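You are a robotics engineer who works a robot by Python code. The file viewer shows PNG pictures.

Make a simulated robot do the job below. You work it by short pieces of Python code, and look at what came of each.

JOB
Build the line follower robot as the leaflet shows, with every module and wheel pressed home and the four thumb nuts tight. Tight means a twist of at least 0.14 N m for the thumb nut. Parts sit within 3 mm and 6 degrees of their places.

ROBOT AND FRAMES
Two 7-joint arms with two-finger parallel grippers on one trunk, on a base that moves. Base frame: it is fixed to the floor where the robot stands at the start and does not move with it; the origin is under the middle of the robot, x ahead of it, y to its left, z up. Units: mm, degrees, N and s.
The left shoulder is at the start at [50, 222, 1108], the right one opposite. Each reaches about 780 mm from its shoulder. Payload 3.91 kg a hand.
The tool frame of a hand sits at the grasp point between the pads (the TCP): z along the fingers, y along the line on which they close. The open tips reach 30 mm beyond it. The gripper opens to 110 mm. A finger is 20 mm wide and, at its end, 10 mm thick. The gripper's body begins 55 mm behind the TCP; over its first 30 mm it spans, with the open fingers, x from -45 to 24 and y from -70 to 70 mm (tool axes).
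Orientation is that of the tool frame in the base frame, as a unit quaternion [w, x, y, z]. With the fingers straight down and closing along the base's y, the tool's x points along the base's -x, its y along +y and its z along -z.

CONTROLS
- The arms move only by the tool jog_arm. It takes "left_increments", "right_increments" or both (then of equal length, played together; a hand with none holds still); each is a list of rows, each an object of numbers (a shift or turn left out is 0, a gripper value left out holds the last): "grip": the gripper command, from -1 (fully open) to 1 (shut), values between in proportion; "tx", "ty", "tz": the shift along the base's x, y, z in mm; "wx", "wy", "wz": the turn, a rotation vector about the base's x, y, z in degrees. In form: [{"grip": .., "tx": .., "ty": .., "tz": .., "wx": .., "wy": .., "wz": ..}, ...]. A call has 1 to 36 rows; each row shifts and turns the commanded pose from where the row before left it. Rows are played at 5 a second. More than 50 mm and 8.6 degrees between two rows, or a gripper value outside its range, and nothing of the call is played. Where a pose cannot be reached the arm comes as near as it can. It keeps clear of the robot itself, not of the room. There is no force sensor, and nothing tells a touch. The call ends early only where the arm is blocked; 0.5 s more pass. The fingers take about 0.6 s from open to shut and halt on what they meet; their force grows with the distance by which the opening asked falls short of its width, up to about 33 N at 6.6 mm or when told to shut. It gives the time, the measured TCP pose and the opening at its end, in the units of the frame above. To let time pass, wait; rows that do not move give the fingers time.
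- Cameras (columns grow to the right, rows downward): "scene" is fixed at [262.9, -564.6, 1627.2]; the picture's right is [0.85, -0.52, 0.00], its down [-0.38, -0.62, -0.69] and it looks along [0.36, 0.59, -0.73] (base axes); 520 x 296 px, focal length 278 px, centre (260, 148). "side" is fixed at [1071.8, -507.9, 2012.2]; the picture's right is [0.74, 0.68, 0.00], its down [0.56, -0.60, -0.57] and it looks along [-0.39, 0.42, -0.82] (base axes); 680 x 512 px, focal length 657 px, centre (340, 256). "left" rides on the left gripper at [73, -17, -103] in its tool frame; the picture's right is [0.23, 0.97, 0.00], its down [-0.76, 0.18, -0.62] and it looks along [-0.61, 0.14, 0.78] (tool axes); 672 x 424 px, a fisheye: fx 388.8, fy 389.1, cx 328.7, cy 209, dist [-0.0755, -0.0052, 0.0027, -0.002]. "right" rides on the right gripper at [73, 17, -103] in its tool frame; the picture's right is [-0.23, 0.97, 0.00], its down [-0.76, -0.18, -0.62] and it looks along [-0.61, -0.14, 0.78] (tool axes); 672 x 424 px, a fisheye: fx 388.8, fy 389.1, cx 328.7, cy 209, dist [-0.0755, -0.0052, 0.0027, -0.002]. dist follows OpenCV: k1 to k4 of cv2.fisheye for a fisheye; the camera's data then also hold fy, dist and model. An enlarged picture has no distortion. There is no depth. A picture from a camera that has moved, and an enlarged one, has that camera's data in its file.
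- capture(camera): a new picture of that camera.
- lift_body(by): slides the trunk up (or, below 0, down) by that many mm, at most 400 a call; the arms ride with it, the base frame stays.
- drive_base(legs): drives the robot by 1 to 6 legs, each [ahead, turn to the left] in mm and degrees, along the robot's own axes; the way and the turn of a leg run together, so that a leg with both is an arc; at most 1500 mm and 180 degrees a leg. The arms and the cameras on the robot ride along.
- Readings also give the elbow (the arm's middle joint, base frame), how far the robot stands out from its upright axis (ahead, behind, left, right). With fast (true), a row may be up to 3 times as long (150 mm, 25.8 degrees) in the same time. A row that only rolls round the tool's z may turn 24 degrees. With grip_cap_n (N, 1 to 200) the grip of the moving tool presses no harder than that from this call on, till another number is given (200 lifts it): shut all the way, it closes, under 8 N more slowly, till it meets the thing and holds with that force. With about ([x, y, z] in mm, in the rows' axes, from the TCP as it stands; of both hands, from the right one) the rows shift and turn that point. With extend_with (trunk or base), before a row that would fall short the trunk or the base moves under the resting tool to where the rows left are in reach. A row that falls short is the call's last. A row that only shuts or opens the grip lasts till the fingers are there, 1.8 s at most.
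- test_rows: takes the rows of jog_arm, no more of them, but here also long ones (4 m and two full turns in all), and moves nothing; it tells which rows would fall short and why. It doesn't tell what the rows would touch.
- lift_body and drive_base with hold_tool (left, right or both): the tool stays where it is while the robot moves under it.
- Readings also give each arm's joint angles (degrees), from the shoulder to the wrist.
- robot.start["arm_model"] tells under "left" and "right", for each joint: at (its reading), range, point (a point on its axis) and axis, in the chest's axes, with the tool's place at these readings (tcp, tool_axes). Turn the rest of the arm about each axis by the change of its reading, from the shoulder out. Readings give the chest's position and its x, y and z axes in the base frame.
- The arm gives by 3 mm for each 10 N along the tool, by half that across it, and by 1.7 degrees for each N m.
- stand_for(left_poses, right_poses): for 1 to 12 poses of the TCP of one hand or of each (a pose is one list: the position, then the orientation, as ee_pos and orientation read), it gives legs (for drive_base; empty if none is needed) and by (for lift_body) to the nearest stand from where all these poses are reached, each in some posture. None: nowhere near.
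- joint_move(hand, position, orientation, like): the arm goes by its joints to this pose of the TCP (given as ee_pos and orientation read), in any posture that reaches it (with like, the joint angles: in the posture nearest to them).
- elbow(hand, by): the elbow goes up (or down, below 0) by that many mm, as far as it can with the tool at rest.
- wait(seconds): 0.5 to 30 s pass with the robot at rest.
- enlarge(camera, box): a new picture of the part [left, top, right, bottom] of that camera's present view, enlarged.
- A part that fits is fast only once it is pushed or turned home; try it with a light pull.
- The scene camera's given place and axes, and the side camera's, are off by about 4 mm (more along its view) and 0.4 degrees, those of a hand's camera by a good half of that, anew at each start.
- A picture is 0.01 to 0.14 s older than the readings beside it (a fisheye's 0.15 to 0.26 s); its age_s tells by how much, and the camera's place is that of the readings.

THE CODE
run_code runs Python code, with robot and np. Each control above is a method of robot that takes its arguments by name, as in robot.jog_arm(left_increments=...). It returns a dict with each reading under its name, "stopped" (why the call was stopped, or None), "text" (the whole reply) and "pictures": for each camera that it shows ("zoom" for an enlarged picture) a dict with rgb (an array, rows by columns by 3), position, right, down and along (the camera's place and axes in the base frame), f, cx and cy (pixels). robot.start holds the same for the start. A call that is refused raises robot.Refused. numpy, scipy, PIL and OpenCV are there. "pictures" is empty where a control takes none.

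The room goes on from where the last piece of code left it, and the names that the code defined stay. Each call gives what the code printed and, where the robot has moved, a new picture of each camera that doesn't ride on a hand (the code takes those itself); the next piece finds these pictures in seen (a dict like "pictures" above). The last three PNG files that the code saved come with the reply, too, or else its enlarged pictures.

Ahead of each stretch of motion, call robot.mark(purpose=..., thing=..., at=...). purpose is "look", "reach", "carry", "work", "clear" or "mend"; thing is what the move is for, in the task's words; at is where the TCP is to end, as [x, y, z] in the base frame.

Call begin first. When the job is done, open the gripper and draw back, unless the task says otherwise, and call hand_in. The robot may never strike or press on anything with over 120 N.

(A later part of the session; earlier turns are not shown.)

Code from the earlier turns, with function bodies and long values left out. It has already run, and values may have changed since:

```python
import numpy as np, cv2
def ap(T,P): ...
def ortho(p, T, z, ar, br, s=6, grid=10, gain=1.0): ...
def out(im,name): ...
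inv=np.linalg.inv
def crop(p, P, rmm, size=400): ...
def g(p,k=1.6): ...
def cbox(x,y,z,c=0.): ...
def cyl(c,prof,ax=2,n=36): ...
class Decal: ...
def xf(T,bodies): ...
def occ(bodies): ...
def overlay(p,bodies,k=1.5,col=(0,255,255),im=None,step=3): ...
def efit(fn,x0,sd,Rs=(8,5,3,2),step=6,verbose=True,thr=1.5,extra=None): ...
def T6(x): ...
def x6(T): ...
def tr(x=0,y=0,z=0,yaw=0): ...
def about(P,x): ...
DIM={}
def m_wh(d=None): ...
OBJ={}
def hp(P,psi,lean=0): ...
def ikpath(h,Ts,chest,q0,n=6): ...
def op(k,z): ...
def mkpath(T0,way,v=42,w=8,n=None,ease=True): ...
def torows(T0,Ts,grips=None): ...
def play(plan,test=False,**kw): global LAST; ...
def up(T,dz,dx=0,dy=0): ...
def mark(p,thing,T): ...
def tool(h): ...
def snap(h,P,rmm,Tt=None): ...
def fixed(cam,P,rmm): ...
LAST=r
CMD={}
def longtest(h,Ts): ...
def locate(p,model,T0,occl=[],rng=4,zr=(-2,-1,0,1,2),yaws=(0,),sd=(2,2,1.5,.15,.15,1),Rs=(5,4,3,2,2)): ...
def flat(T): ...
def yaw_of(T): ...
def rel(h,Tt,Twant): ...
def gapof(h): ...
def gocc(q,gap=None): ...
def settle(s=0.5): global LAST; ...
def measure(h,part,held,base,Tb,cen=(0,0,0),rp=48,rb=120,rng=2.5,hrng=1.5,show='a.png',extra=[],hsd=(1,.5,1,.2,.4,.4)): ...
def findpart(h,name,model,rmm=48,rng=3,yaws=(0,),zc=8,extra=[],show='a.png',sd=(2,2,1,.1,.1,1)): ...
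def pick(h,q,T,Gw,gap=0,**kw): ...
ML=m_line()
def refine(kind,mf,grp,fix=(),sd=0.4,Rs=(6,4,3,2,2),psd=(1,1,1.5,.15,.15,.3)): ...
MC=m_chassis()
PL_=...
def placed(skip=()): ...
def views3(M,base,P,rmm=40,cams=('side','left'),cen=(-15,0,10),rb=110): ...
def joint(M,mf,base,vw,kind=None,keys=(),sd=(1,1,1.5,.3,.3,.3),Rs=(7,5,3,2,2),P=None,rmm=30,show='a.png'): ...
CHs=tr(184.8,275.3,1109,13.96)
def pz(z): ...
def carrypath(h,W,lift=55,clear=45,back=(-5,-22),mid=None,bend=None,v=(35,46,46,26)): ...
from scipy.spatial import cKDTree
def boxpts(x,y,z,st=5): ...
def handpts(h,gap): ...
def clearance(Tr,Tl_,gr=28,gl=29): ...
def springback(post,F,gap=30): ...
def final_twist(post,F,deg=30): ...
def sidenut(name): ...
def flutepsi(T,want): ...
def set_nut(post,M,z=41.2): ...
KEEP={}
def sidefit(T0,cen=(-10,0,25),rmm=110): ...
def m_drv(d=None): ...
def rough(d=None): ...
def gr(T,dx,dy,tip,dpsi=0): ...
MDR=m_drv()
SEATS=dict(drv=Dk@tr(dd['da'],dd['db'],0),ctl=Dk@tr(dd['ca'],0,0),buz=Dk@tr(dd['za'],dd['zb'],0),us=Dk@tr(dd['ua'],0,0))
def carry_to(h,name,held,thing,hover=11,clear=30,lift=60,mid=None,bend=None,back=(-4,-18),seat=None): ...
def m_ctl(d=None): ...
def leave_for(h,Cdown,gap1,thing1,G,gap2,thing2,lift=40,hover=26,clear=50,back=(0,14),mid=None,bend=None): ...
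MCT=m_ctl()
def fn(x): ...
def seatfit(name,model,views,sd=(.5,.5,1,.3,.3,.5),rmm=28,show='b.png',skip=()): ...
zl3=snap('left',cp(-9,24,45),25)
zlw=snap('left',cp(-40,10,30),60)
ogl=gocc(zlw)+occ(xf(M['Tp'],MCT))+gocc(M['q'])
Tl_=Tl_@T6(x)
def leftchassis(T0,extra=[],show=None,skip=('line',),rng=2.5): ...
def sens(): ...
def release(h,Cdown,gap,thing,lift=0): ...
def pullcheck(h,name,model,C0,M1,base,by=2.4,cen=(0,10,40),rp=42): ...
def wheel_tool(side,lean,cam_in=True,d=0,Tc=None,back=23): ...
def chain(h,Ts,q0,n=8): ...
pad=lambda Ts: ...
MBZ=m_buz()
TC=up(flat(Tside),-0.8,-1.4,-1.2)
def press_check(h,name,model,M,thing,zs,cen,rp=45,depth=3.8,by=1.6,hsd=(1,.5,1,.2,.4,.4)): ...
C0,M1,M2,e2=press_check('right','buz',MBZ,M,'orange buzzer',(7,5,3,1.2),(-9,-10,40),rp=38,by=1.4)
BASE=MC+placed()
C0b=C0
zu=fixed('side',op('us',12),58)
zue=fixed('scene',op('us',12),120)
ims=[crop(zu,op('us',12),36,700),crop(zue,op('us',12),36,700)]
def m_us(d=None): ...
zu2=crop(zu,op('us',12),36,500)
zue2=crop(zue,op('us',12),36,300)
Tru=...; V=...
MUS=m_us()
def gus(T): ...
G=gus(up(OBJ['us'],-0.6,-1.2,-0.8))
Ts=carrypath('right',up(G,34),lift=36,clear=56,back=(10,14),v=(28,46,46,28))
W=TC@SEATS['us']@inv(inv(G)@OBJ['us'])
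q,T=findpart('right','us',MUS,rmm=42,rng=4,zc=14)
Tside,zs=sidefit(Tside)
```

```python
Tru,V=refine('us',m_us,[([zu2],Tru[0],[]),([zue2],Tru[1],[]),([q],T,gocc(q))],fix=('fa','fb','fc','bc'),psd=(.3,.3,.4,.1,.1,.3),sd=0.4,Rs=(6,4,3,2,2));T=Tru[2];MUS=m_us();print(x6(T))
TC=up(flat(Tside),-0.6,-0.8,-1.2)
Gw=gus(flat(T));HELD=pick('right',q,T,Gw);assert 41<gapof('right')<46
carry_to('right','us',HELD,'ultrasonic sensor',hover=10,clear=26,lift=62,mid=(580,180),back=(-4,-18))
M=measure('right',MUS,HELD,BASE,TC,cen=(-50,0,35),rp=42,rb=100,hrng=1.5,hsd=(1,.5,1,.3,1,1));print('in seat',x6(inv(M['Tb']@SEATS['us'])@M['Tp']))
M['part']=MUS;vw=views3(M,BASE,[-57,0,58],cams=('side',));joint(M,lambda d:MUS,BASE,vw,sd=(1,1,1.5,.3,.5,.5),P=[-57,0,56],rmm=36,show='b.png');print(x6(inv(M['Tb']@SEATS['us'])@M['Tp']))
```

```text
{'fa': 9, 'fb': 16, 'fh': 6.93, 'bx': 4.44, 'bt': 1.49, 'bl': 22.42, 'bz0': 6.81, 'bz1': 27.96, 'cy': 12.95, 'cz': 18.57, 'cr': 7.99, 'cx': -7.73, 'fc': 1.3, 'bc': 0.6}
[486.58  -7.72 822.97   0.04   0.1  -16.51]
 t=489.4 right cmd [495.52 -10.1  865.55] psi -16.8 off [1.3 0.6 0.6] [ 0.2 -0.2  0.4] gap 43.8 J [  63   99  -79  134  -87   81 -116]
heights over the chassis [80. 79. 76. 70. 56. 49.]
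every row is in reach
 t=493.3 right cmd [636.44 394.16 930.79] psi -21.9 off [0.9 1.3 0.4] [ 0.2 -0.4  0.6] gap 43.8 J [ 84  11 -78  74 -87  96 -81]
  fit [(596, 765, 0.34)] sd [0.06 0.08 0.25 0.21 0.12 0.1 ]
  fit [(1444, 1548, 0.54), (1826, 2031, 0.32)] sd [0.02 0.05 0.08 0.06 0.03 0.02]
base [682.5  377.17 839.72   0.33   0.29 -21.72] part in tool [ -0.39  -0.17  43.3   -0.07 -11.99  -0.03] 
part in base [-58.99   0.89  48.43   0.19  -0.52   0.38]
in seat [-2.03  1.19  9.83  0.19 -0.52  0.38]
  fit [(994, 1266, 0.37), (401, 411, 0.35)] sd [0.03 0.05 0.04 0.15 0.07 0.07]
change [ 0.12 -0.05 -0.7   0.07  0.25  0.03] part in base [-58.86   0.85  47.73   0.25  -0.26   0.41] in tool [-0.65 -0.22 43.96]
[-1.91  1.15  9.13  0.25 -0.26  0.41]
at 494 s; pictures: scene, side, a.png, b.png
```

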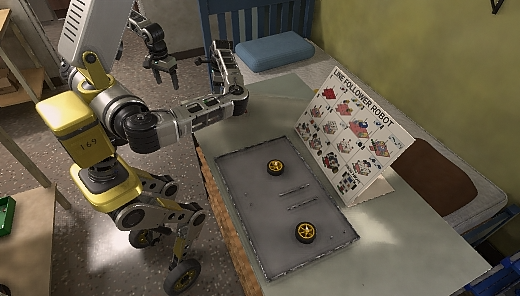

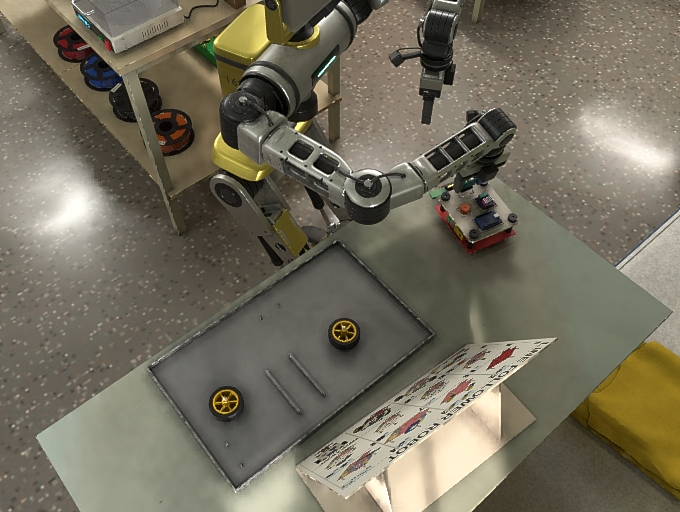

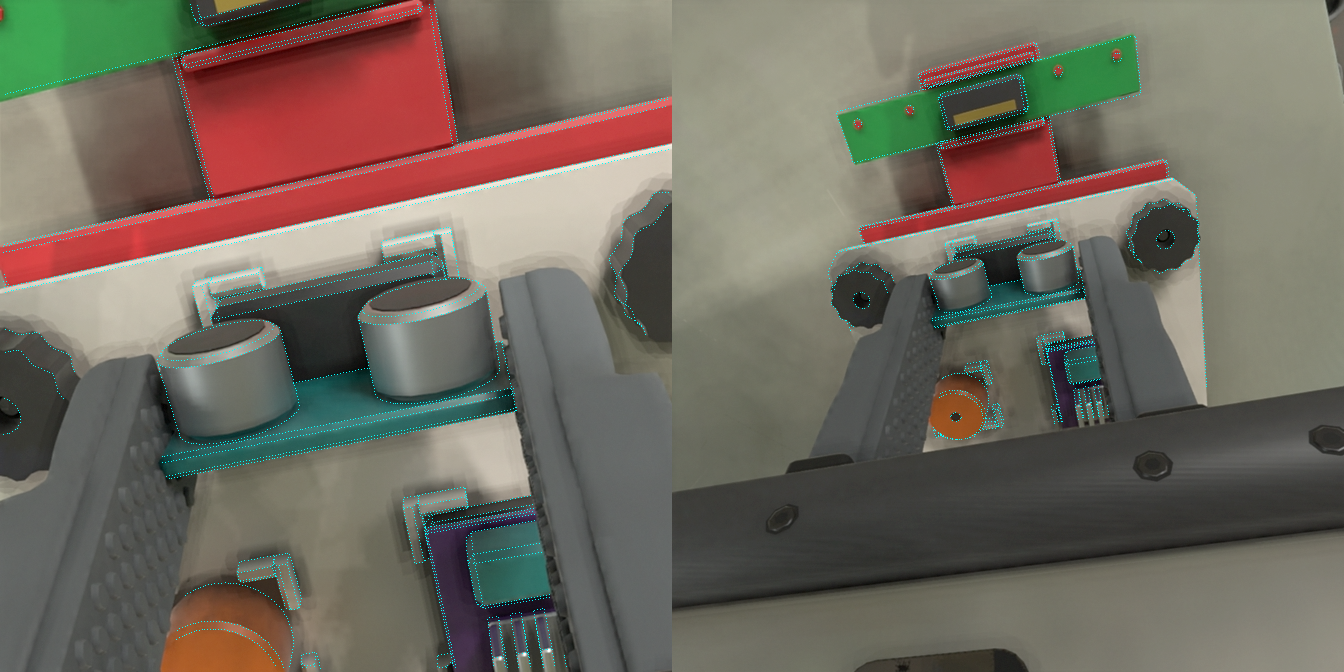

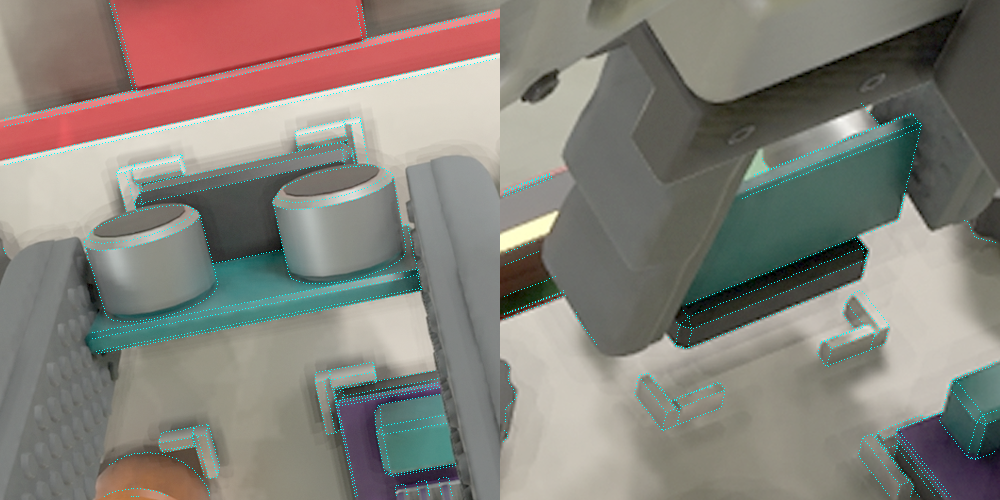

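```python
C0,M1,M2,e2=press_check('right','us',MUS,M,'ultrasonic sensor',(8,6.5,5,3,1.2),(-50,0,35),rp=42,by=1.6,depth=3.8)
```

```text
t=495.5 right cmd [637.73 392.39 917.95] psi -22.3 off [-0.4  1.   3.8] [ 0.4 -0.4  0.5] gap 43.8 J [ 83  11 -79  74 -88  95 -81]
  fit [(1382, 1486, 0.54), (1736, 1917, 0.29)] sd [0.02 0.05 0.08 0.06 0.03 0.02]
base [682.13 375.62 839.78   0.57   0.24 -21.77] part in tool [ -0.65  -0.22  43.96  -0.13 -11.73  -0.07] 
part in base [-56.94  -0.29  38.56   0.14  -0.2   -0.09]
in seat [ 0.01  0.01 -0.04  0.14 -0.2  -0.09]
overtravel 3.6638820207023173
 t=496.7 right cmd [637.73 392.39 923.35] psi -22.3 off [-0.7  0.1 -2. ] [ 0.1 -0.3  0.5] gap 43.8 J [ 83  11 -79  74 -88  95 -81]
  fit [(1381, 1489, 0.51), (1731, 1922, 0.3)] sd [0.02 0.05 0.08 0.06 0.03 0.02]
base [681.94 375.43 839.68   0.71   0.49 -21.84] part in tool [ -0.65  -0.22  43.96  -0.13 -11.73  -0.07] 
part in base [-56.94  -0.28  38.56  -0.22  -0.26  -0.08]
pulled  [ 0.02  0.02 -0.04 -0.22 -0.26 -0.08]
  fit [(2530, 2681, 0.34)] sd [0.13 0.13 0.19 0.08 0.05 0.05]
side [682.96 376.14 841.18   0.35  -0.33 -21.97]
seat rose in the side view [-0.11 -0.96  0.67]
at 497 s; pictures: scene, side, a.png
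```

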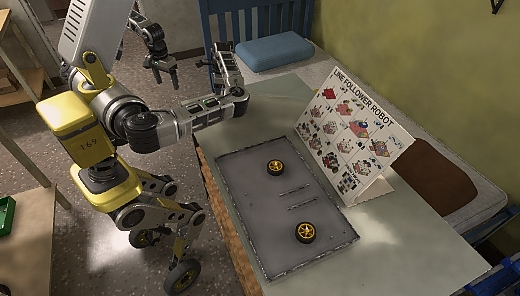

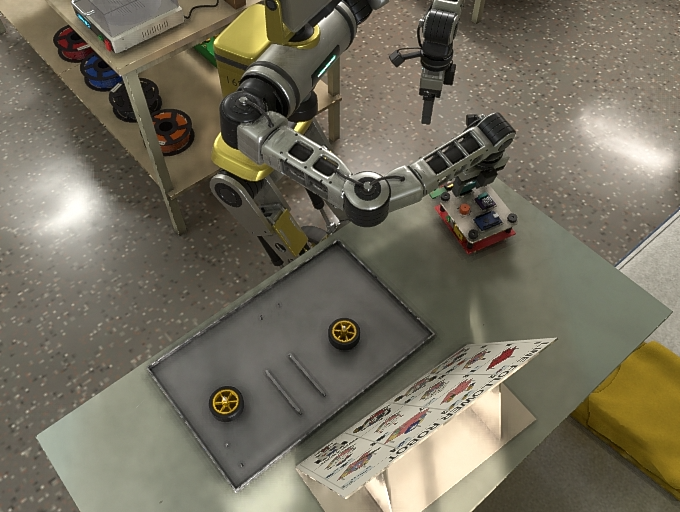

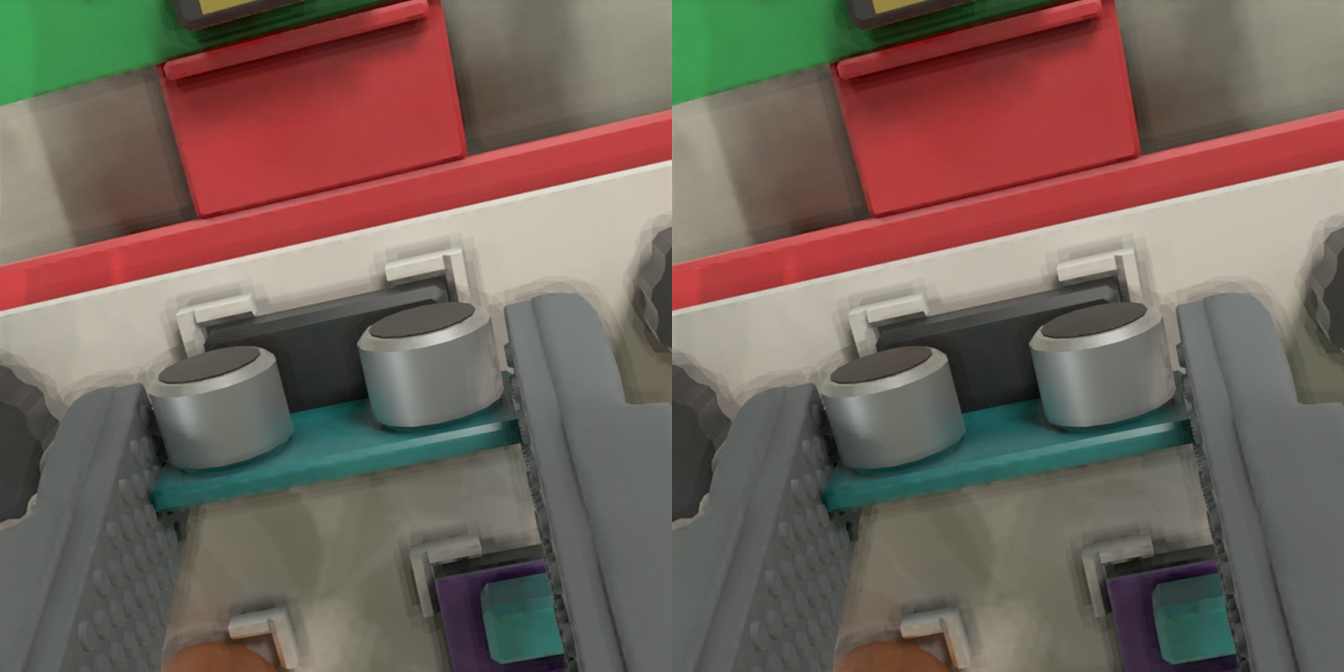

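```python
PL_['us']=[SEATS['us'].copy(),MUS];BASE=MC+placed();C0u=C0
keep=PL_;print(DIM['wh'],DIM['strap'],DIM['motor'])
Bs=MC+placed(['strap','line','drv','ctl','buz','us'])
def fn(x):
    B=xf(Tl_@T6(x[:6]),Bs+xf(PL_['strap'][0]@T6(x[6:]),PL_['strap'][1]))+ogl+occ(xf(Tl_@PL_['line'][0],ML));return [(zlw,B),(zl3,B)]
x=efit(fn,np.zeros(12),[1,1,1,.3,.3,.5,.1,.2,1.5,.2,.2,.2],Rs=(12,8,5,3,2),step=3);print('strap against its stored place',x[6:]);out(np.hstack([overlay(*v) for v in fn(x)]),'c.png')
zw={n:fixed('side',op(n,15),58) for n in('w1','w2')}
out(np.hstack([g(crop(zw['w1'],op('w1',18),45,600),1.7),g(crop(KEEP['w1'],op('w1',18),45,600),1.7),overlay(crop(zw['w2'],op('w2',18),45,600),xf(OBJ['w2'],m_wh()),k=1.7)]),'a.png')
```

```text
{'r': 32.44, 'h': 23.05, 'c': 2.15, 'rr': 23.92, 'ri': 20.88, 'hr': 6.01, 'hh': 30.56, 'pr': 2.71, 'ph': 40.6} {'L': 22.509788699706828, 'w': 8.331543089250824, 'h': 22.298593798283378, 't': 3.1033543238336923, 't2': 1.5137845637332419, 'c': 0.7365440401585932, 'o': 1.7167099053310557} {'L': 32.04320854433149, 'w': 9.523165477032087, 'h': 22.14051847569601, 'x1': -6.0280972739797685, 'c': 2.0105320260219184, 'sw': 9.53298089261911, 'sh': 19.548295310468156, 'sc': 3.5426235722511157, 'x2': -25.953644578435984, 'cw': 9.542017609660302, 'chh': 19.21420677600852, 'hx': 19.93450470297735, 'hz': 10.691525383722432, 'cc': 1.3950887619210026, 'ov': 0.5255939943914317, 'ov2': 0.5170354253598569}
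  fit [(2679, 3193, 0.57), (2435, 3241, 0.63)] sd [0.05 0.02 0.01 0.02 0.01 0.01 0.1  0.05 0.03 0.08 0.1  0.19]
strap against its stored place [-0.    0.13  0.1  -0.08 -0.31  0.03]
at 497 s; pictures: c.png, a.png
```

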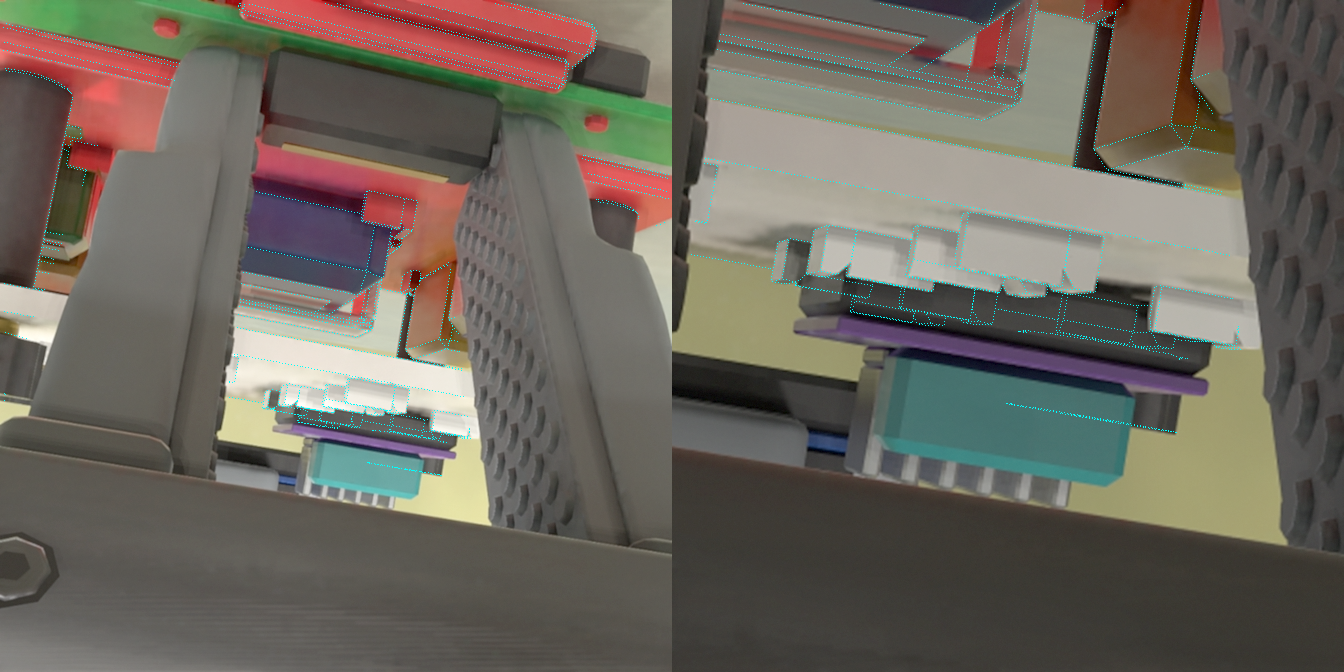

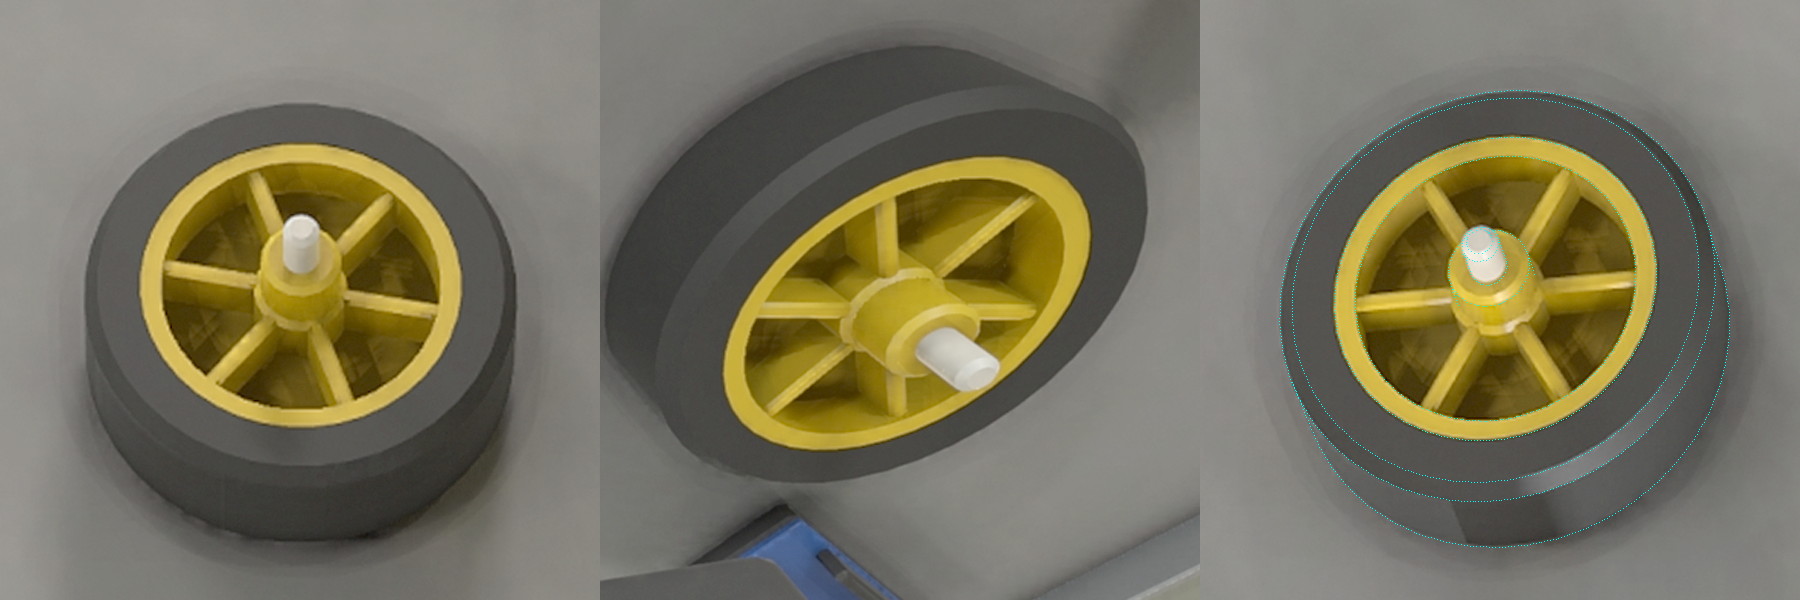

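```python
DIM['wh'].update(r=32.5,h=24,hh=31.3,ph=41.3);MW=m_wh()
for n in('w1','w2'): OBJ[n][2,3]=823.4
ZT=818.0
def gw(c,psi,lean,back=24.3):
    H=hp(c,psi,lean);H[:3,3]-=back*H[:3,2];H[:3,3]+=0.25*H[:3,1];return H
def lowest(h,T,gap=77):
    cam=boxpts((50,106),sorted((-8*(1 if h=='right' else -1),44*(1 if h=='right' else -1))),(-135,-88));P=ap(T,np.vstack([handpts(h,gap)[:],cam]));k=inv(T)[2,:3]@P.T+inv(T)[2,3]<-50;return P[k][P[k,2].argmin()].round()
def seq(h,Ts,q0):
    o=ikpath(h,Ts,CHs,q0,n=8)
    for (q_,e),T_ in zip(o,Ts[1:]): print('  ',np.round(T_[:3,3]),np.round(q_),round(e,1),'lowest',lowest(h,T_))
    return o[-1][0]
P2=gw(op('w2',14.5),-100,35);S2=gw([585,225,ZT+32.5],-100,-55)
mid1=hp([620,60,975],-60,10);mid2=hp([600,-40,965],-100,-10)
P1=gw(op('w1',14.5),-85,-55);S1=gw([690,175,ZT+32.5],-50,35);R1=gw([690,175,ZT+32.5],-50,-25);F1=wheel_tool(-1,25,True,20)
TsAll=[CMD['right'],up(CMD['right'],45),mid1,up(P2,45),P2,up(P2,50),mid2,up(S2,30),S2,up(S2,60,-5,-30),up(P1,50),P1,up(P1,50),up(S1,30),S1,R1,F1]
seq('right',TsAll,LAST['right_joint angles']);longtest('right',TsAll[1:10]);longtest('right',[TsAll[1]]+TsAll[9:])
```

```text
[638. 392. 968.] [ 87.  10. -77.  73. -84. 100. -80.] 0.0 lowest [ 665.  314. 1013.]
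   [620.  60. 975.] [ 88.  70. -77. 121. -93. 106. -56.] 0.0 lowest [ 550.   58. 1025.]
   [ 596. -284.  903.] [  77.   99.  -89.   98. -121.   94.  -64.] 0.0 lowest [ 608. -155.  913.]
   [ 596. -284.  858.] [  74.   96.  -94.   96. -122.   86.  -60.] 0.0 lowest [ 608. -155.  868.]
   [ 596. -284.  908.] [  78.   99.  -88.   98. -121.   94.  -65.] 0.0 lowest [ 608. -155.  918.]
   [600. -40. 965.] [ 89.  96. -81. 116. -79.  91. -44.] 0.0 lowest [ 530.  -82. 1011.]
   [582. 205. 894.] [ 75.  80. -98. 129. -76.  23. -37.] 0.0 lowest [508. 146. 889.]
   [582. 205. 864.] [  71.   77. -100.  126.  -76.   19.  -41.] 0.0 lowest [508. 146. 859.]
   [577. 175. 924.] [ 77.  88. -94. 131. -65.  29. -45.] 0.0 lowest [503. 116. 919.]
   [659. -56. 902.] [  77.   86.  -95.   75.  -30.   82. -106.] 0.0 lowest [ 604. -132.  897.]
   [659. -56. 852.] [  71.   82.  -98.   71.  -26.   78. -114.] 0.0 lowest [ 604. -132.  847.]
   [659. -56. 902.] [  77.   86.  -95.   75.  -30.   82. -106.] 0.0 lowest [ 604. -132.  897.]
   [681. 186. 900.] [  93.   34. -104.  106. -115.  103.  -44.] 0.0 lowest [591. 278. 910.]
   [681. 186. 870.] [  90.   33. -106.  105. -118.  101.  -42.] 0.0 lowest [591. 278. 880.]
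   [697. 167. 873.] [ 80.  50. -86.  82. -71.  83. -86.] 0.0 lowest [690.  78. 903.]
   [668. 265. 872.] [  82.   48.  -93.  108. -101.   59.    7.] 0.0 lowest [587. 229. 903.]
every row is in reach
every row is in reach
at 497 s; pictures: scene, side
```

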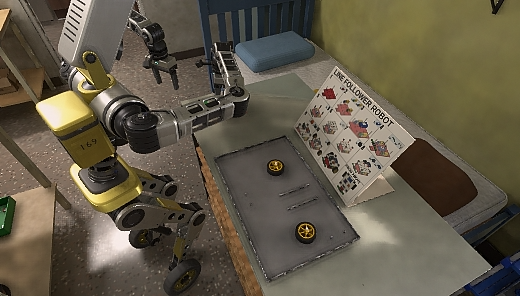

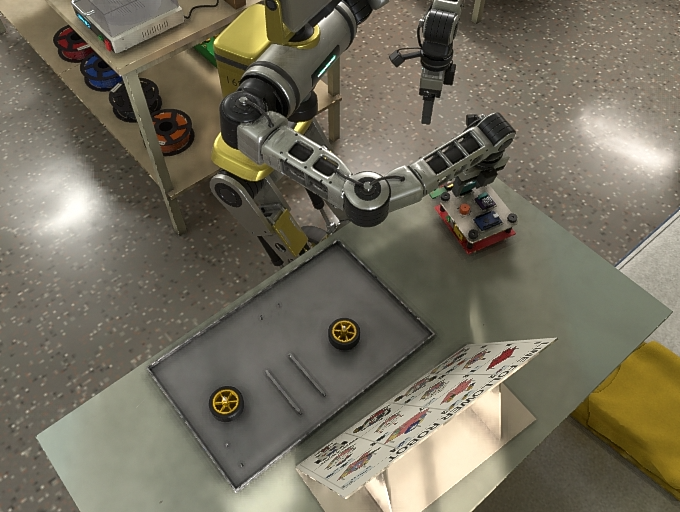

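```python
def along(T,d): 
    H=T.copy();H[:3,3]+=d*T[:3,2];return H
release('right',up(C0u,0),52,'ultrasonic sensor')
P2=gw(op('w2',14.5)+[-1.2,-0.8,-0.5],-100,35);H2=up(along(P2,-26),14)
Ts=mkpath(CMD['right'],[up(CMD['right'],40,4,-2),hp([625,80,972],-62,8),up(along(P2,-60),45),H2],v=[28,46,46,28])
r=robot.test_rows(right_increments=torows(CMD['right'],Ts+[P2]));print(len(Ts),r['text']);assert 'every' in r['text']
mark('reach','wheel',P2);play({'right':(Ts,{6:78})})
q,T=findpart('right','w2',MW,rmm=52,rng=4,zc=18,sd=(2,2,1,.15,.15,.01))
Tside,zs=sidefit(Tside)
for nm,m in(('us',MUS),('buz',MBZ),('ctl',MCT),('drv',MDR)): seatfit(nm,m,[(zs,Tside,[])],sd=(.12,.12,1,.1,.1,.3),show='b.png' if nm=='us' else None)
```

```text
t=498.2 right cmd [637.73 392.39 921.75] psi -22.3 off [-0.2  0.9 -0. ] [ 0.2 -0.1  0.4] gap 51.7 J [ 83  11 -79  73 -88  96 -81]
24 every row is in reach
 t=503.4 right cmd [ 597.05 -270.07  892.6 ] psi -100.0 off [ 1.  -0.7 -1. ] [0.1 0.3 0.6] gap 78.0 J [  74   98  -87  100 -121   94  -62]
  fit [(690, 789, 0.59)] sd [0.06 0.14 0.09 0.09 0.09 0.01]
w2 [ 591.81 -299.54  822.98    0.2    -0.08   -0.8 ] was [ 593.   -297.63  823.4     0.      0.     -0.8 ]
  fit [(2911, 3041, 0.33)] sd [0.13 0.12 0.19 0.07 0.05 0.04]
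side [683.78 376.28 840.69   0.1   -0.44 -22.01]
us in seat [ 0.01  0.01  0.09 -0.    0.01 -0.01] sd [0.1 0.1 0.2]
buz in seat [0.   0.01 0.54 0.   0.   0.  ] sd [0.11 0.1  0.23]
ctl in seat [-0.05  0.04 -0.04  0.01 -0.02  0.34] sd [0.09 0.1  0.18]
drv in seat [-0.07 -0.02  0.17  0.01  0.    0.08] sd [0.1  0.1  0.17]
at 504 s; pictures: scene, side, a.png, b.png
```

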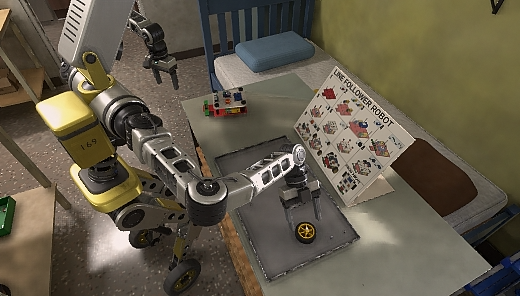

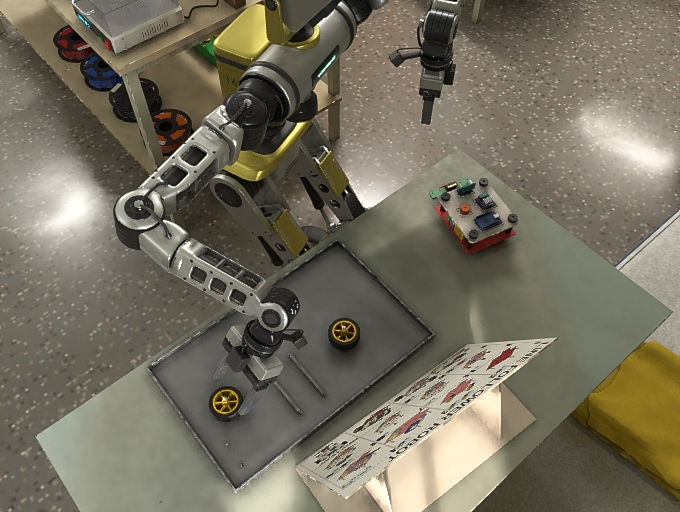

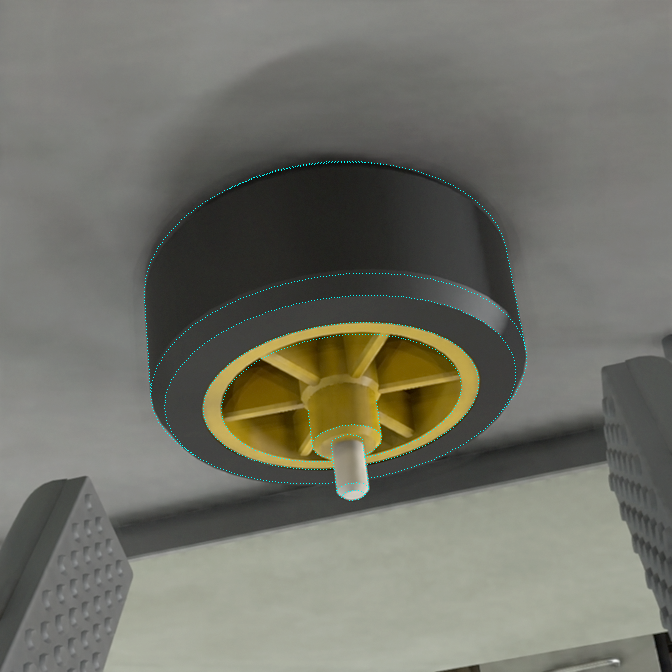

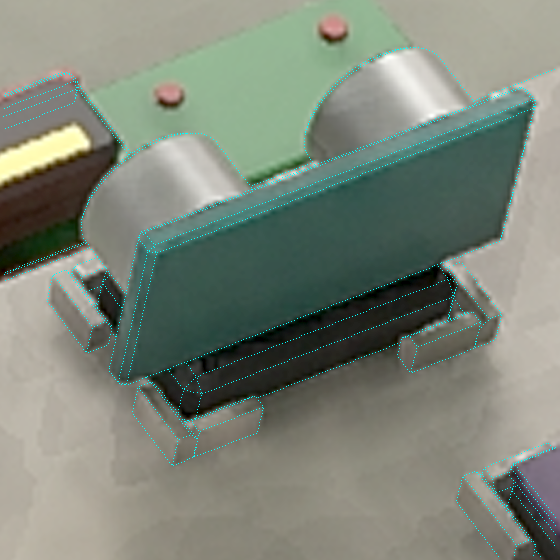

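```python
DIM['wh']=dict(r=32.5,h=24,c=2.15,rr=23.9,ri=20.9,hr=6.2,hh=31.5,hc=1.0,pr=2.71,ph=41.5,pc=0.9)
def m_wh(d=None):
    d={**DIM['wh'],**(d or {})};r,h,c=d['r'],d['h'],d['c']
    return [cyl([0,0,0],[(r-c,0),(r,c),(r,h-c),(r-c,h)],n=48),Decal(cyl([0,0,0],[(d['rr'],h+0.05)],n=48),[0,0,1]),Decal(cyl([0,0,0],[(d['ri'],h+0.05)],n=48),[0,0,1]),
      cyl([0,0,0],[(d['hr'],h-2),(d['hr'],d['hh']-d['hc']),(d['hr']-d['hc'],d['hh'])],n=24),cyl([0,0,0],[(d['pr'],d['hh']-.1),(d['pr'],d['ph']-d['pc']),(d['pr']-d['pc'],d['ph'])],n=20)]
z1=crop(zw['w1'],op('w1',18),45,500);z2=crop(zw['w2'],op('w2',18),45,500);Tk=locate(KEEP['w1'],m_wh(),OBJ['w1'],rng=4,sd=(2,2,1,.15,.15,.01));zp=snap('right',ap(T,[0,0,34]),16,q['Tt'])
Trw,V=refine('wh',m_wh,[([z1],OBJ['w1'],[]),([z2],OBJ['w2'],[]),([KEEP['w1']],Tk,[]),([q,zp],T,gocc(q))],psd=(1,1,.5,.2,.2,.01),sd=0.4,Rs=(8,6,4,3,2));MW=m_wh();T=Trw[3];print([x6(t) for t in Trw]);out(np.hstack([overlay(*V[3]),overlay(*V[4])]),'b.png')
h='right';Gw=gw(T[:3,3]+[0,0,14.5],-100,35);Gc=rel(h,q['Tt'],Gw);Ts=mkpath(CMD[h],[along(Gc,-14),Gc],v=20)
play({h:(Ts+[Gc,Gc],{len(Ts)+1:0})});assert 61<gapof(h)<66
HW=inv(Gw)@tr(*T[:3,3]);S2=gw([585,225,ZT+32.5],-100,-55)
Ts=mkpath(CMD[h],[up(CMD[h],45,0,4),hp([590,-30,950],-100,-12),up(S2,42,-3,-16),up(S2,8)],v=[30,46,46,26]);print(np.round([ap(t@HW,[0,0,12]) for t in Ts]),[lowest(h,t)[2] for t in Ts])
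r=robot.test_rows(right_increments=torows(CMD[h],Ts));print(len(Ts),r['text']);assert 'every' in r['text']
mark('carry','wheel',S2);play({h:(Ts,None)});settle()
Tt=tool(h);qq=snap(h,ap(Tt@HW,[0,0,20]),50,Tt);Tw=locate(qq,MW,Tt@HW,gocc(qq),rng=2,zr=(-1,0,1),sd=(1,1,1,1,1,.01));print('wheel centre',ap(Tw,[0,0,12]),'axis',Tw[:3,2]);out(overlay(qq,xf(Tw,MW)+gocc(qq)),'a.png')
```

```text
fit [(678, 752, 0.62)] sd [0.21 0.06 0.18 0.11 0.11 0.01]
{'r': 32.43, 'h': 23.69, 'c': 2.37, 'rr': 23.95, 'ri': 20.89, 'hr': 5.98, 'hh': 31.25, 'hc': 0.0, 'pr': 2.72, 'ph': 41.23, 'pc': 1.0}
[array([657.26, -36.62, 823.4 ,   0.05,  -0.18,  -0.02]), array([ 592.92, -297.57,  823.3 ,    0.04,   -0.11,   -0.8 ]), array([655.46, -38.46, 822.38,  -0.01,  -0.13,  -0.02]), array([ 592.  , -298.97,  823.38,    0.12,   -0.04,   -0.8 ])]
 t=506.0 right cmd [ 593.21 -285.02  858.41] psi -100.6 off [-1.6  0.  -0.6] [-0.   0.3  0.7] gap 63.4 J [  70   97  -90   97 -122   86  -60]
[[ 590. -298.  848.]
 [ 590. -297.  871.]
 [ 591. -289.  886.]
 [ 591. -266.  896.]
 [ 591. -228.  904.]
 [ 591. -182.  912.]
 [ 591. -131.  918.]
 [ 591.  -80.  922.]
 [ 591.  -34.  924.]
 [ 590.    7.  924.]
 [ 589.   52.  922.]
 [ 587.   97.  918.]
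 [ 585.  140.  912.]
 [ 583.  176.  905.]
 [ 582.  203.  896.]
 [ 583.  219.  884.]
 [ 585.  226.  867.]
 [ 585.  227.  858.]] [np.float64(881.0), np.float64(903.0), np.float64(926.0), np.float64(953.0), np.float64(975.0), np.float64(987.0), np.float64(997.0), np.float64(1000.0), np.float64(996.0), np.float64(989.0), np.float64(978.0), np.float64(964.0), np.float64(947.0), np.float64(929.0), np.float64(910.0), np.float64(892.0), np.float64(875.0), np.float64(867.0)]
18 every row is in reach
 t=510.1 right cmd [581.79 205.35 872.44] psi -100.0 off [-0.1  0.8  0.7] [-0.5 -0.6  0.3] gap 63.4 J [ 72  78 -99 127 -80  20 -38]
  fit [(555, 772, 0.27)] sd [0.08 0.14 0.06 0.1  0.11 0.01]
wheel centre [585.37 228.55 858.01] axis [-0.18 -0.98  0.01]
at 511 s; pictures: scene, side, b.png, a.png
```

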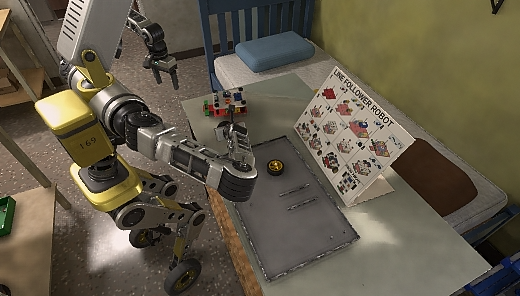

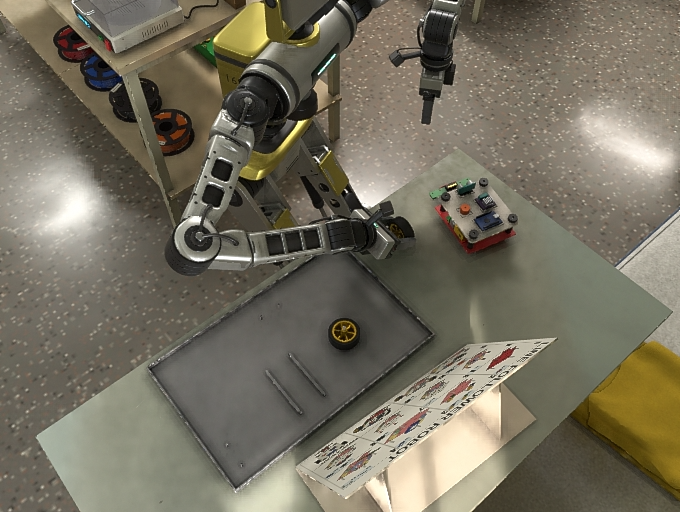

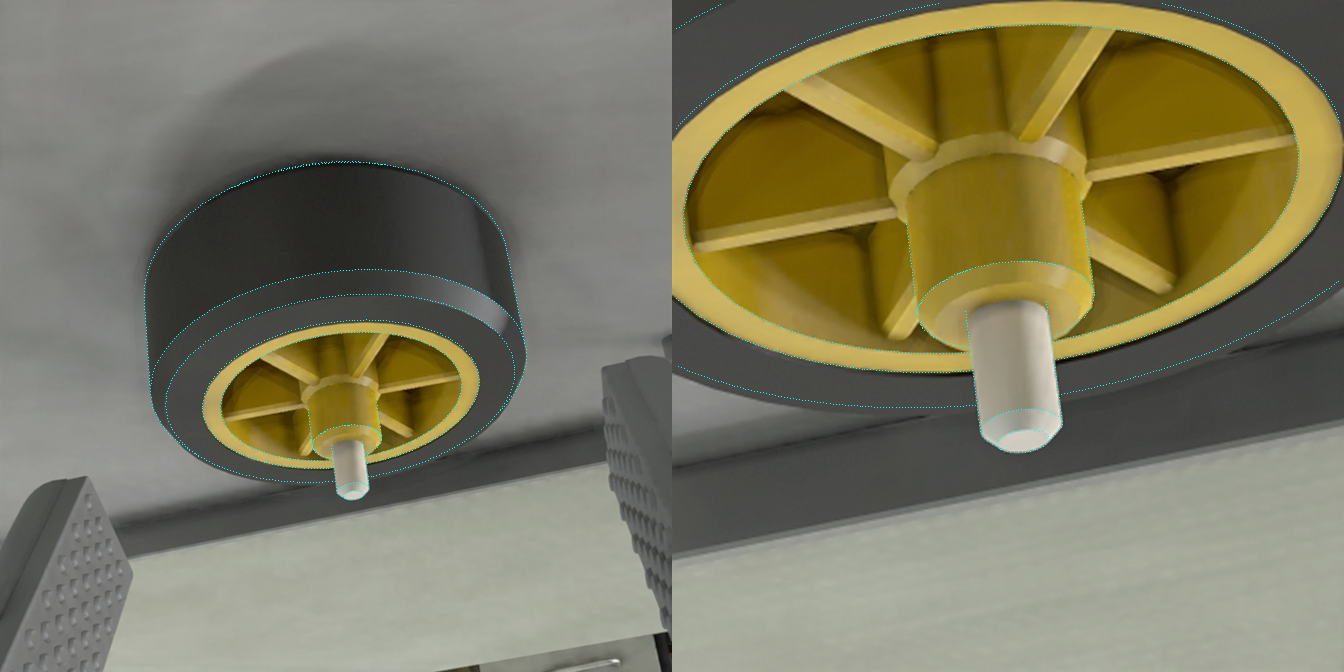

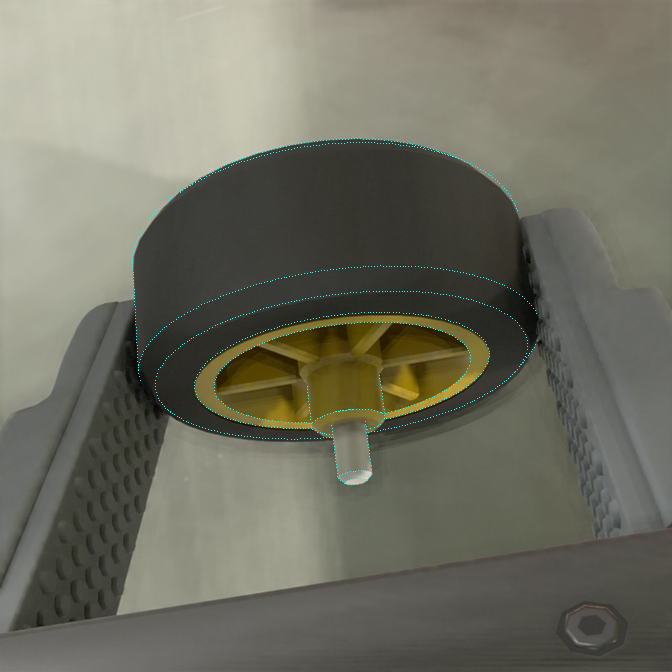

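```python
HW=inv(Tt)@Tw;Cd=up(CMD['right'],-(ap(Tw,[0,0,12])[2]-(ZT+32.45)+0.7));mark('carry','wheel',Cd)
play({'right':([up(Cd,4),up(Cd,1.2),Cd,Cd,Cd],{4:73})});settle()
def wheelfit(h,T0,rng=2,show=None,extra=[],sd=(1,1,1,1,1,.01)):
    Tt=tool(h);qq=snap(h,ap(T0,[0,0,20]),50,Tt);oc=gocc(qq)+extra;T=locate(qq,MW,T0,oc,rng=rng,zr=np.arange(-rng,rng+.1,1),sd=sd)
    print('wheel centre',ap(T,[0,0,12]),'axis',np.round(T[:3,2],3),'in tool',ap(inv(Tt)@T,[0,0,12]))
    if show: out(overlay(qq,xf(T,MW)+oc),show)
    return T,qq
Tw,qq=wheelfit('right',tool('right')@HW,show='a.png');settle(1.0);Tw2,qq2=wheelfit('right',Tw)
def roll_b(T,side,tau,d=0,Tc=None):
    Tc=TC if Tc is None else Tc;return about(ap(Tc,[28,side*(78+d),10.8]),np.r_[0,0,0,Tc[:3,1]*tau])@T
TC=up(flat(Tside),-0.8,-0.8,-1.0);ql=LAST['left_joint angles']
GL=gw(ap(Tw2,[0,0,12]),80,-25)
for ln,tau in((25,-15),(25,-25),(20,-20),(30,-25)):
    print(ln,tau);GL=gw(ap(Tw2,[0,0,12]),80,-ln);seq('left',[CMD['left'],up(GL,45),GL,up(GL,90),hp([640,470,975],70,-10),up(roll_b(wheel_tool(1,ln,True,25),1,tau,25),30),roll_b(wheel_tool(1,ln,True,22),1,tau,22),roll_b(wheel_tool(1,ln,True,0),1,tau)],ql)
```

```text
t=511.8 right cmd [581.79 205.35 864.18] psi -100.0 off [ 0.9  1.  -1. ] [-0.2 -0.5  0. ] gap 73.7 J [ 70  77 -99 126 -77  18 -41]
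  fit [(575, 818, 0.25)] sd [0.06 0.12 0.05 0.09 0.09 0.01]
wheel centre [587.01 228.96 851.31] axis [-0.18 -0.98  0.  ] in tool [ 3.13  1.36 25.82]
  fit [(569, 800, 0.23)] sd [0.06 0.12 0.05 0.09 0.1  0.01]
wheel centre [586.99 228.98 851.25] axis [-0.18 -0.98  0.  ] in tool [ 3.05  1.24 25.88]
25 -15
   [589. 239. 918.] [ 103.    1. -109.   84.  -56.   53.  -44.] 0.0 lowest [661. 291. 949.]
   [589. 239. 873.] [  99.   -0. -113.   83.  -59.   49.  -45.] 0.0 lowest [661. 291. 904.]
   [589. 239. 963.] [ 107.    2. -106.   84.  -53.   58.  -43.] 0.0 lowest [661. 291. 994.]
   [640. 470. 975.] [ 111.   23. -112.   80.  -59.   78.  -74.] 0.0 lowest [ 717.  499. 1021.]
   [746. 471. 901.] [  90.   13. -102.   43.  -53.   72. -106.] 0.0 lowest [707. 556. 915.]
   [745. 469. 871.] [  87.   12. -103.   42.  -53.   70. -108.] 0.0 lowest [706. 553. 885.]
   [737. 448. 871.] [  88.   13. -104.   48.  -54.   67. -104.] 0.0 lowest [698. 533. 885.]
25 -25
   [589. 239. 918.] [ 103.    1. -109.   84.  -56.   53.  -44.] 0.0 lowest [661. 291. 949.]
   [589. 239. 873.] [  99.   -0. -113.   83.  -59.   49.  -45.] 0.0 lowest [661. 291. 904.]
   [589. 239. 963.] [ 107.    2. -106.   84.  -53.   58.  -43.] 0.0 lowest [661. 291. 994.]
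   [640. 470. 975.] [ 111.   23. -112.   80.  -59.   78.  -74.] 0.0 lowest [ 717.  499. 1021.]
   [743. 473. 900.] [  89.   21. -101.   57.  -55.   59. -107.] 0.0 lowest [703. 558. 901.]
   [742. 470. 870.] [  86.   21. -101.   56.  -56.   57. -108.] 0.0 lowest [702. 555. 871.]
   [734. 449. 870.] [  87.   21. -102.   61.  -57.   54. -104.] 0.0 lowest [693. 535. 871.]
20 -20
   [588. 237. 919.] [ 105.   -2. -110.   83.  -58.   56.  -41.] 0.0 lowest [660. 287. 955.]
   [588. 237. 874.] [ 101.   -3. -114.   82.  -61.   52.  -41.] 0.0 lowest [660. 287. 910.]
   [588. 237. 964.] [ 109.   -1. -107.   82.  -55.   61.  -41.] 0.0 lowest [ 660.  287. 1000.]
   [640. 470. 975.] [ 110.   23. -112.   80.  -59.   78.  -74.] 0.0 lowest [ 717.  499. 1021.]
   [744. 470. 901.] [  92.   18. -104.   56.  -58.   62. -100.] 0.0 lowest [701. 553. 914.]
   [743. 468. 871.] [  89.   18. -105.   55.  -59.   59. -101.] 0.0 lowest [700. 551. 884.]
   [734. 447. 871.] [  90.   17. -106.   60.  -60.   57.  -97.] 0.0 lowest [692. 530. 884.]
30 -25
   [589. 241. 917.] [ 101.    4. -109.   85.  -55.   51.  -47.] 0.0 lowest [661. 296. 942.]
   [589. 241. 872.] [  96.    3. -112.   84.  -57.   47.  -49.] 0.0 lowest [661. 296. 897.]
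   [589. 241. 962.] [ 105.    5. -105.   85.  -52.   55.  -46.] 0.0 lowest [661. 296. 987.]
   [640. 470. 975.] [ 111.   23. -112.   80.  -59.   78.  -74.] 0.0 lowest [ 717.  499. 1021.]
   [744. 474. 899.] [  87.   20.  -98.   51.  -50.   64. -113.] 0.0 lowest [707. 561. 895.]
   [743. 471. 869.] [  84.   19.  -98.   50.  -51.   62. -115.] 0.0 lowest [706. 558. 865.]
   [735. 451. 869.] [  84.   20.  -99.   55.  -52.   59. -111.] 0.0 lowest [698. 538. 865.]
at 513 s; pictures: scene, side, a.png
```

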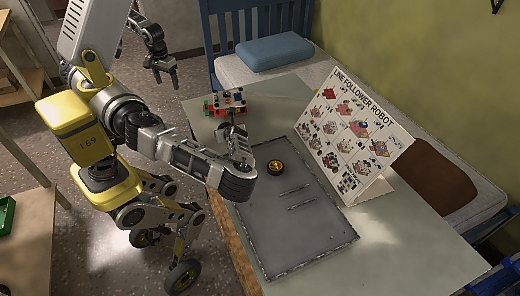

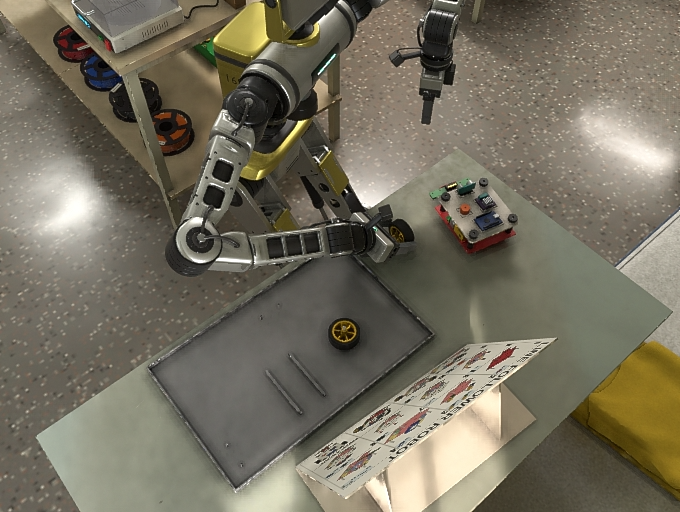

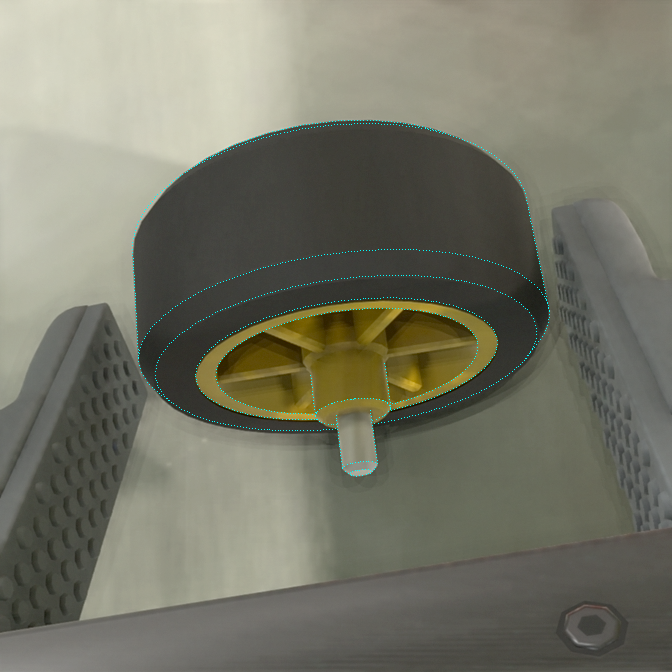

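```python
C=CMD['right'];P1=gw(op('w1',14.5)+[-1.0,-1.0,-0.3],-85,-55);H1=up(along(P1,-24),14)
TsR=mkpath(C,[up(along(C,-32),16),hp([620,60,925],-92,-55),up(H1,30,-2,6),H1],v=[24,46,42,22])
GL=gw(ap(Tw2,[0,0,12]),80,-25);HL=up(along(GL,-30),8)
TsL=[CMD['left']]*3+mkpath(CMD['left'],[hp([545,320,975],62,-16),HL],v=[44,28])
N=max(len(TsL),len(TsR));pad=lambda Ts:list(Ts)+[Ts[-1]]*(N-len(Ts))
def obst():
    P=[ap(TC,boxpts((-73,72),(-63,63),(-20,60),6)),ap(TC,boxpts((-66,-48),(-23,23),(38,67),4)),ap(TC,boxpts((-122,-72),(-55,55),(-10,13),5))];return np.vstack(P)
def dist(h,T,gap,P): return int(cKDTree(P).query(ap(T,handpts(h,gap)))[0].min())
wp=lambda T:ap(T,np.vstack([cyl([0,0,0],[(r,z) for r in(10,20,32.5) for z in(0,12,24)],n=60),[[0,0,41]]]))
print('hands',[int(clearance(a,b,78,80)) for a,b in zip(pad(TsR),pad(TsL))]);print('left-car',[dist('left',t,80,obst()) for t in TsL]);print('right-w1',[dist('right',t,78,wp(OBJ['w1'])) for t in TsR],'right-w2',[dist('right',t,73,wp(Tw2)) for t in TsR],'left-w2',[dist('left',t,80,wp(Tw2)) for t in TsL])
r=play({'left':(TsL,None),'right':(TsR,None)},test=True);assert 'short' not in r['text']
mark('reach','wheel',P1);play({'left':(TsL,None),'right':(TsR,{3:78})});settle()
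TwL,qL=wheelfit('left',Tw2,rng=4,show='b.png',sd=(2,2,2,1,1,.01))
q,T=findpart('right','w1',MW,rmm=52,rng=4,zc=18,sd=(2,2,1,.15,.15,.01))
```

```text
hands [214, 214, 225, 238, 249, 254, 267, 287, 299, 292, 279, 271, 267]
left-car [139, 139, 139, 129, 103, 76, 60, 58, 61, 65, 65, 49, 40]
right-w1 [97, 101, 101, 89, 74, 59, 57, 44, 38, 30, 17, 12] right-w2 [1, 4, 23, 49, 89, 127, 167, 209, 241, 251, 252, 251] left-w2 [219, 219, 219, 202, 170, 133, 103, 80, 62, 44, 27, 18, 15]
13 rows: every row is in reach
 t=516.3 left cmd [590.73 251.63 908.47] psi 80.0 off [0.9 1.6 0.6] [-0.1 -0.   0. ] gap 80.0 J [ 103    3 -111   85  -56   52  -45]
 t=516.3 right cmd [659.91 -77.05 879.3 ] psi -85.0 off [-0.7 -0.5 -1.2] [ 0.1 -0.5 -0. ] gap 78.3 J [  70   84  -92   69  -29   83 -112]
  fit [(287, 452, 0.57)] sd [0.08 0.25 0.06 0.15 0.12 0.01]
wheel centre [590.75 226.43 851.96] axis [-0.19 -0.98 -0.02] in tool [-1.19 -3.55 63.33]
  fit [(854, 1015, 0.28)] sd [0.05 0.08 0.11 0.09 0.09 0.01]
w1 [655.74 -36.73 822.63   0.12   0.01  -0.02] was [657.21 -36.66 823.4    0.     0.    -0.02]
at 517 s; pictures: scene, side, b.png, a.png
```

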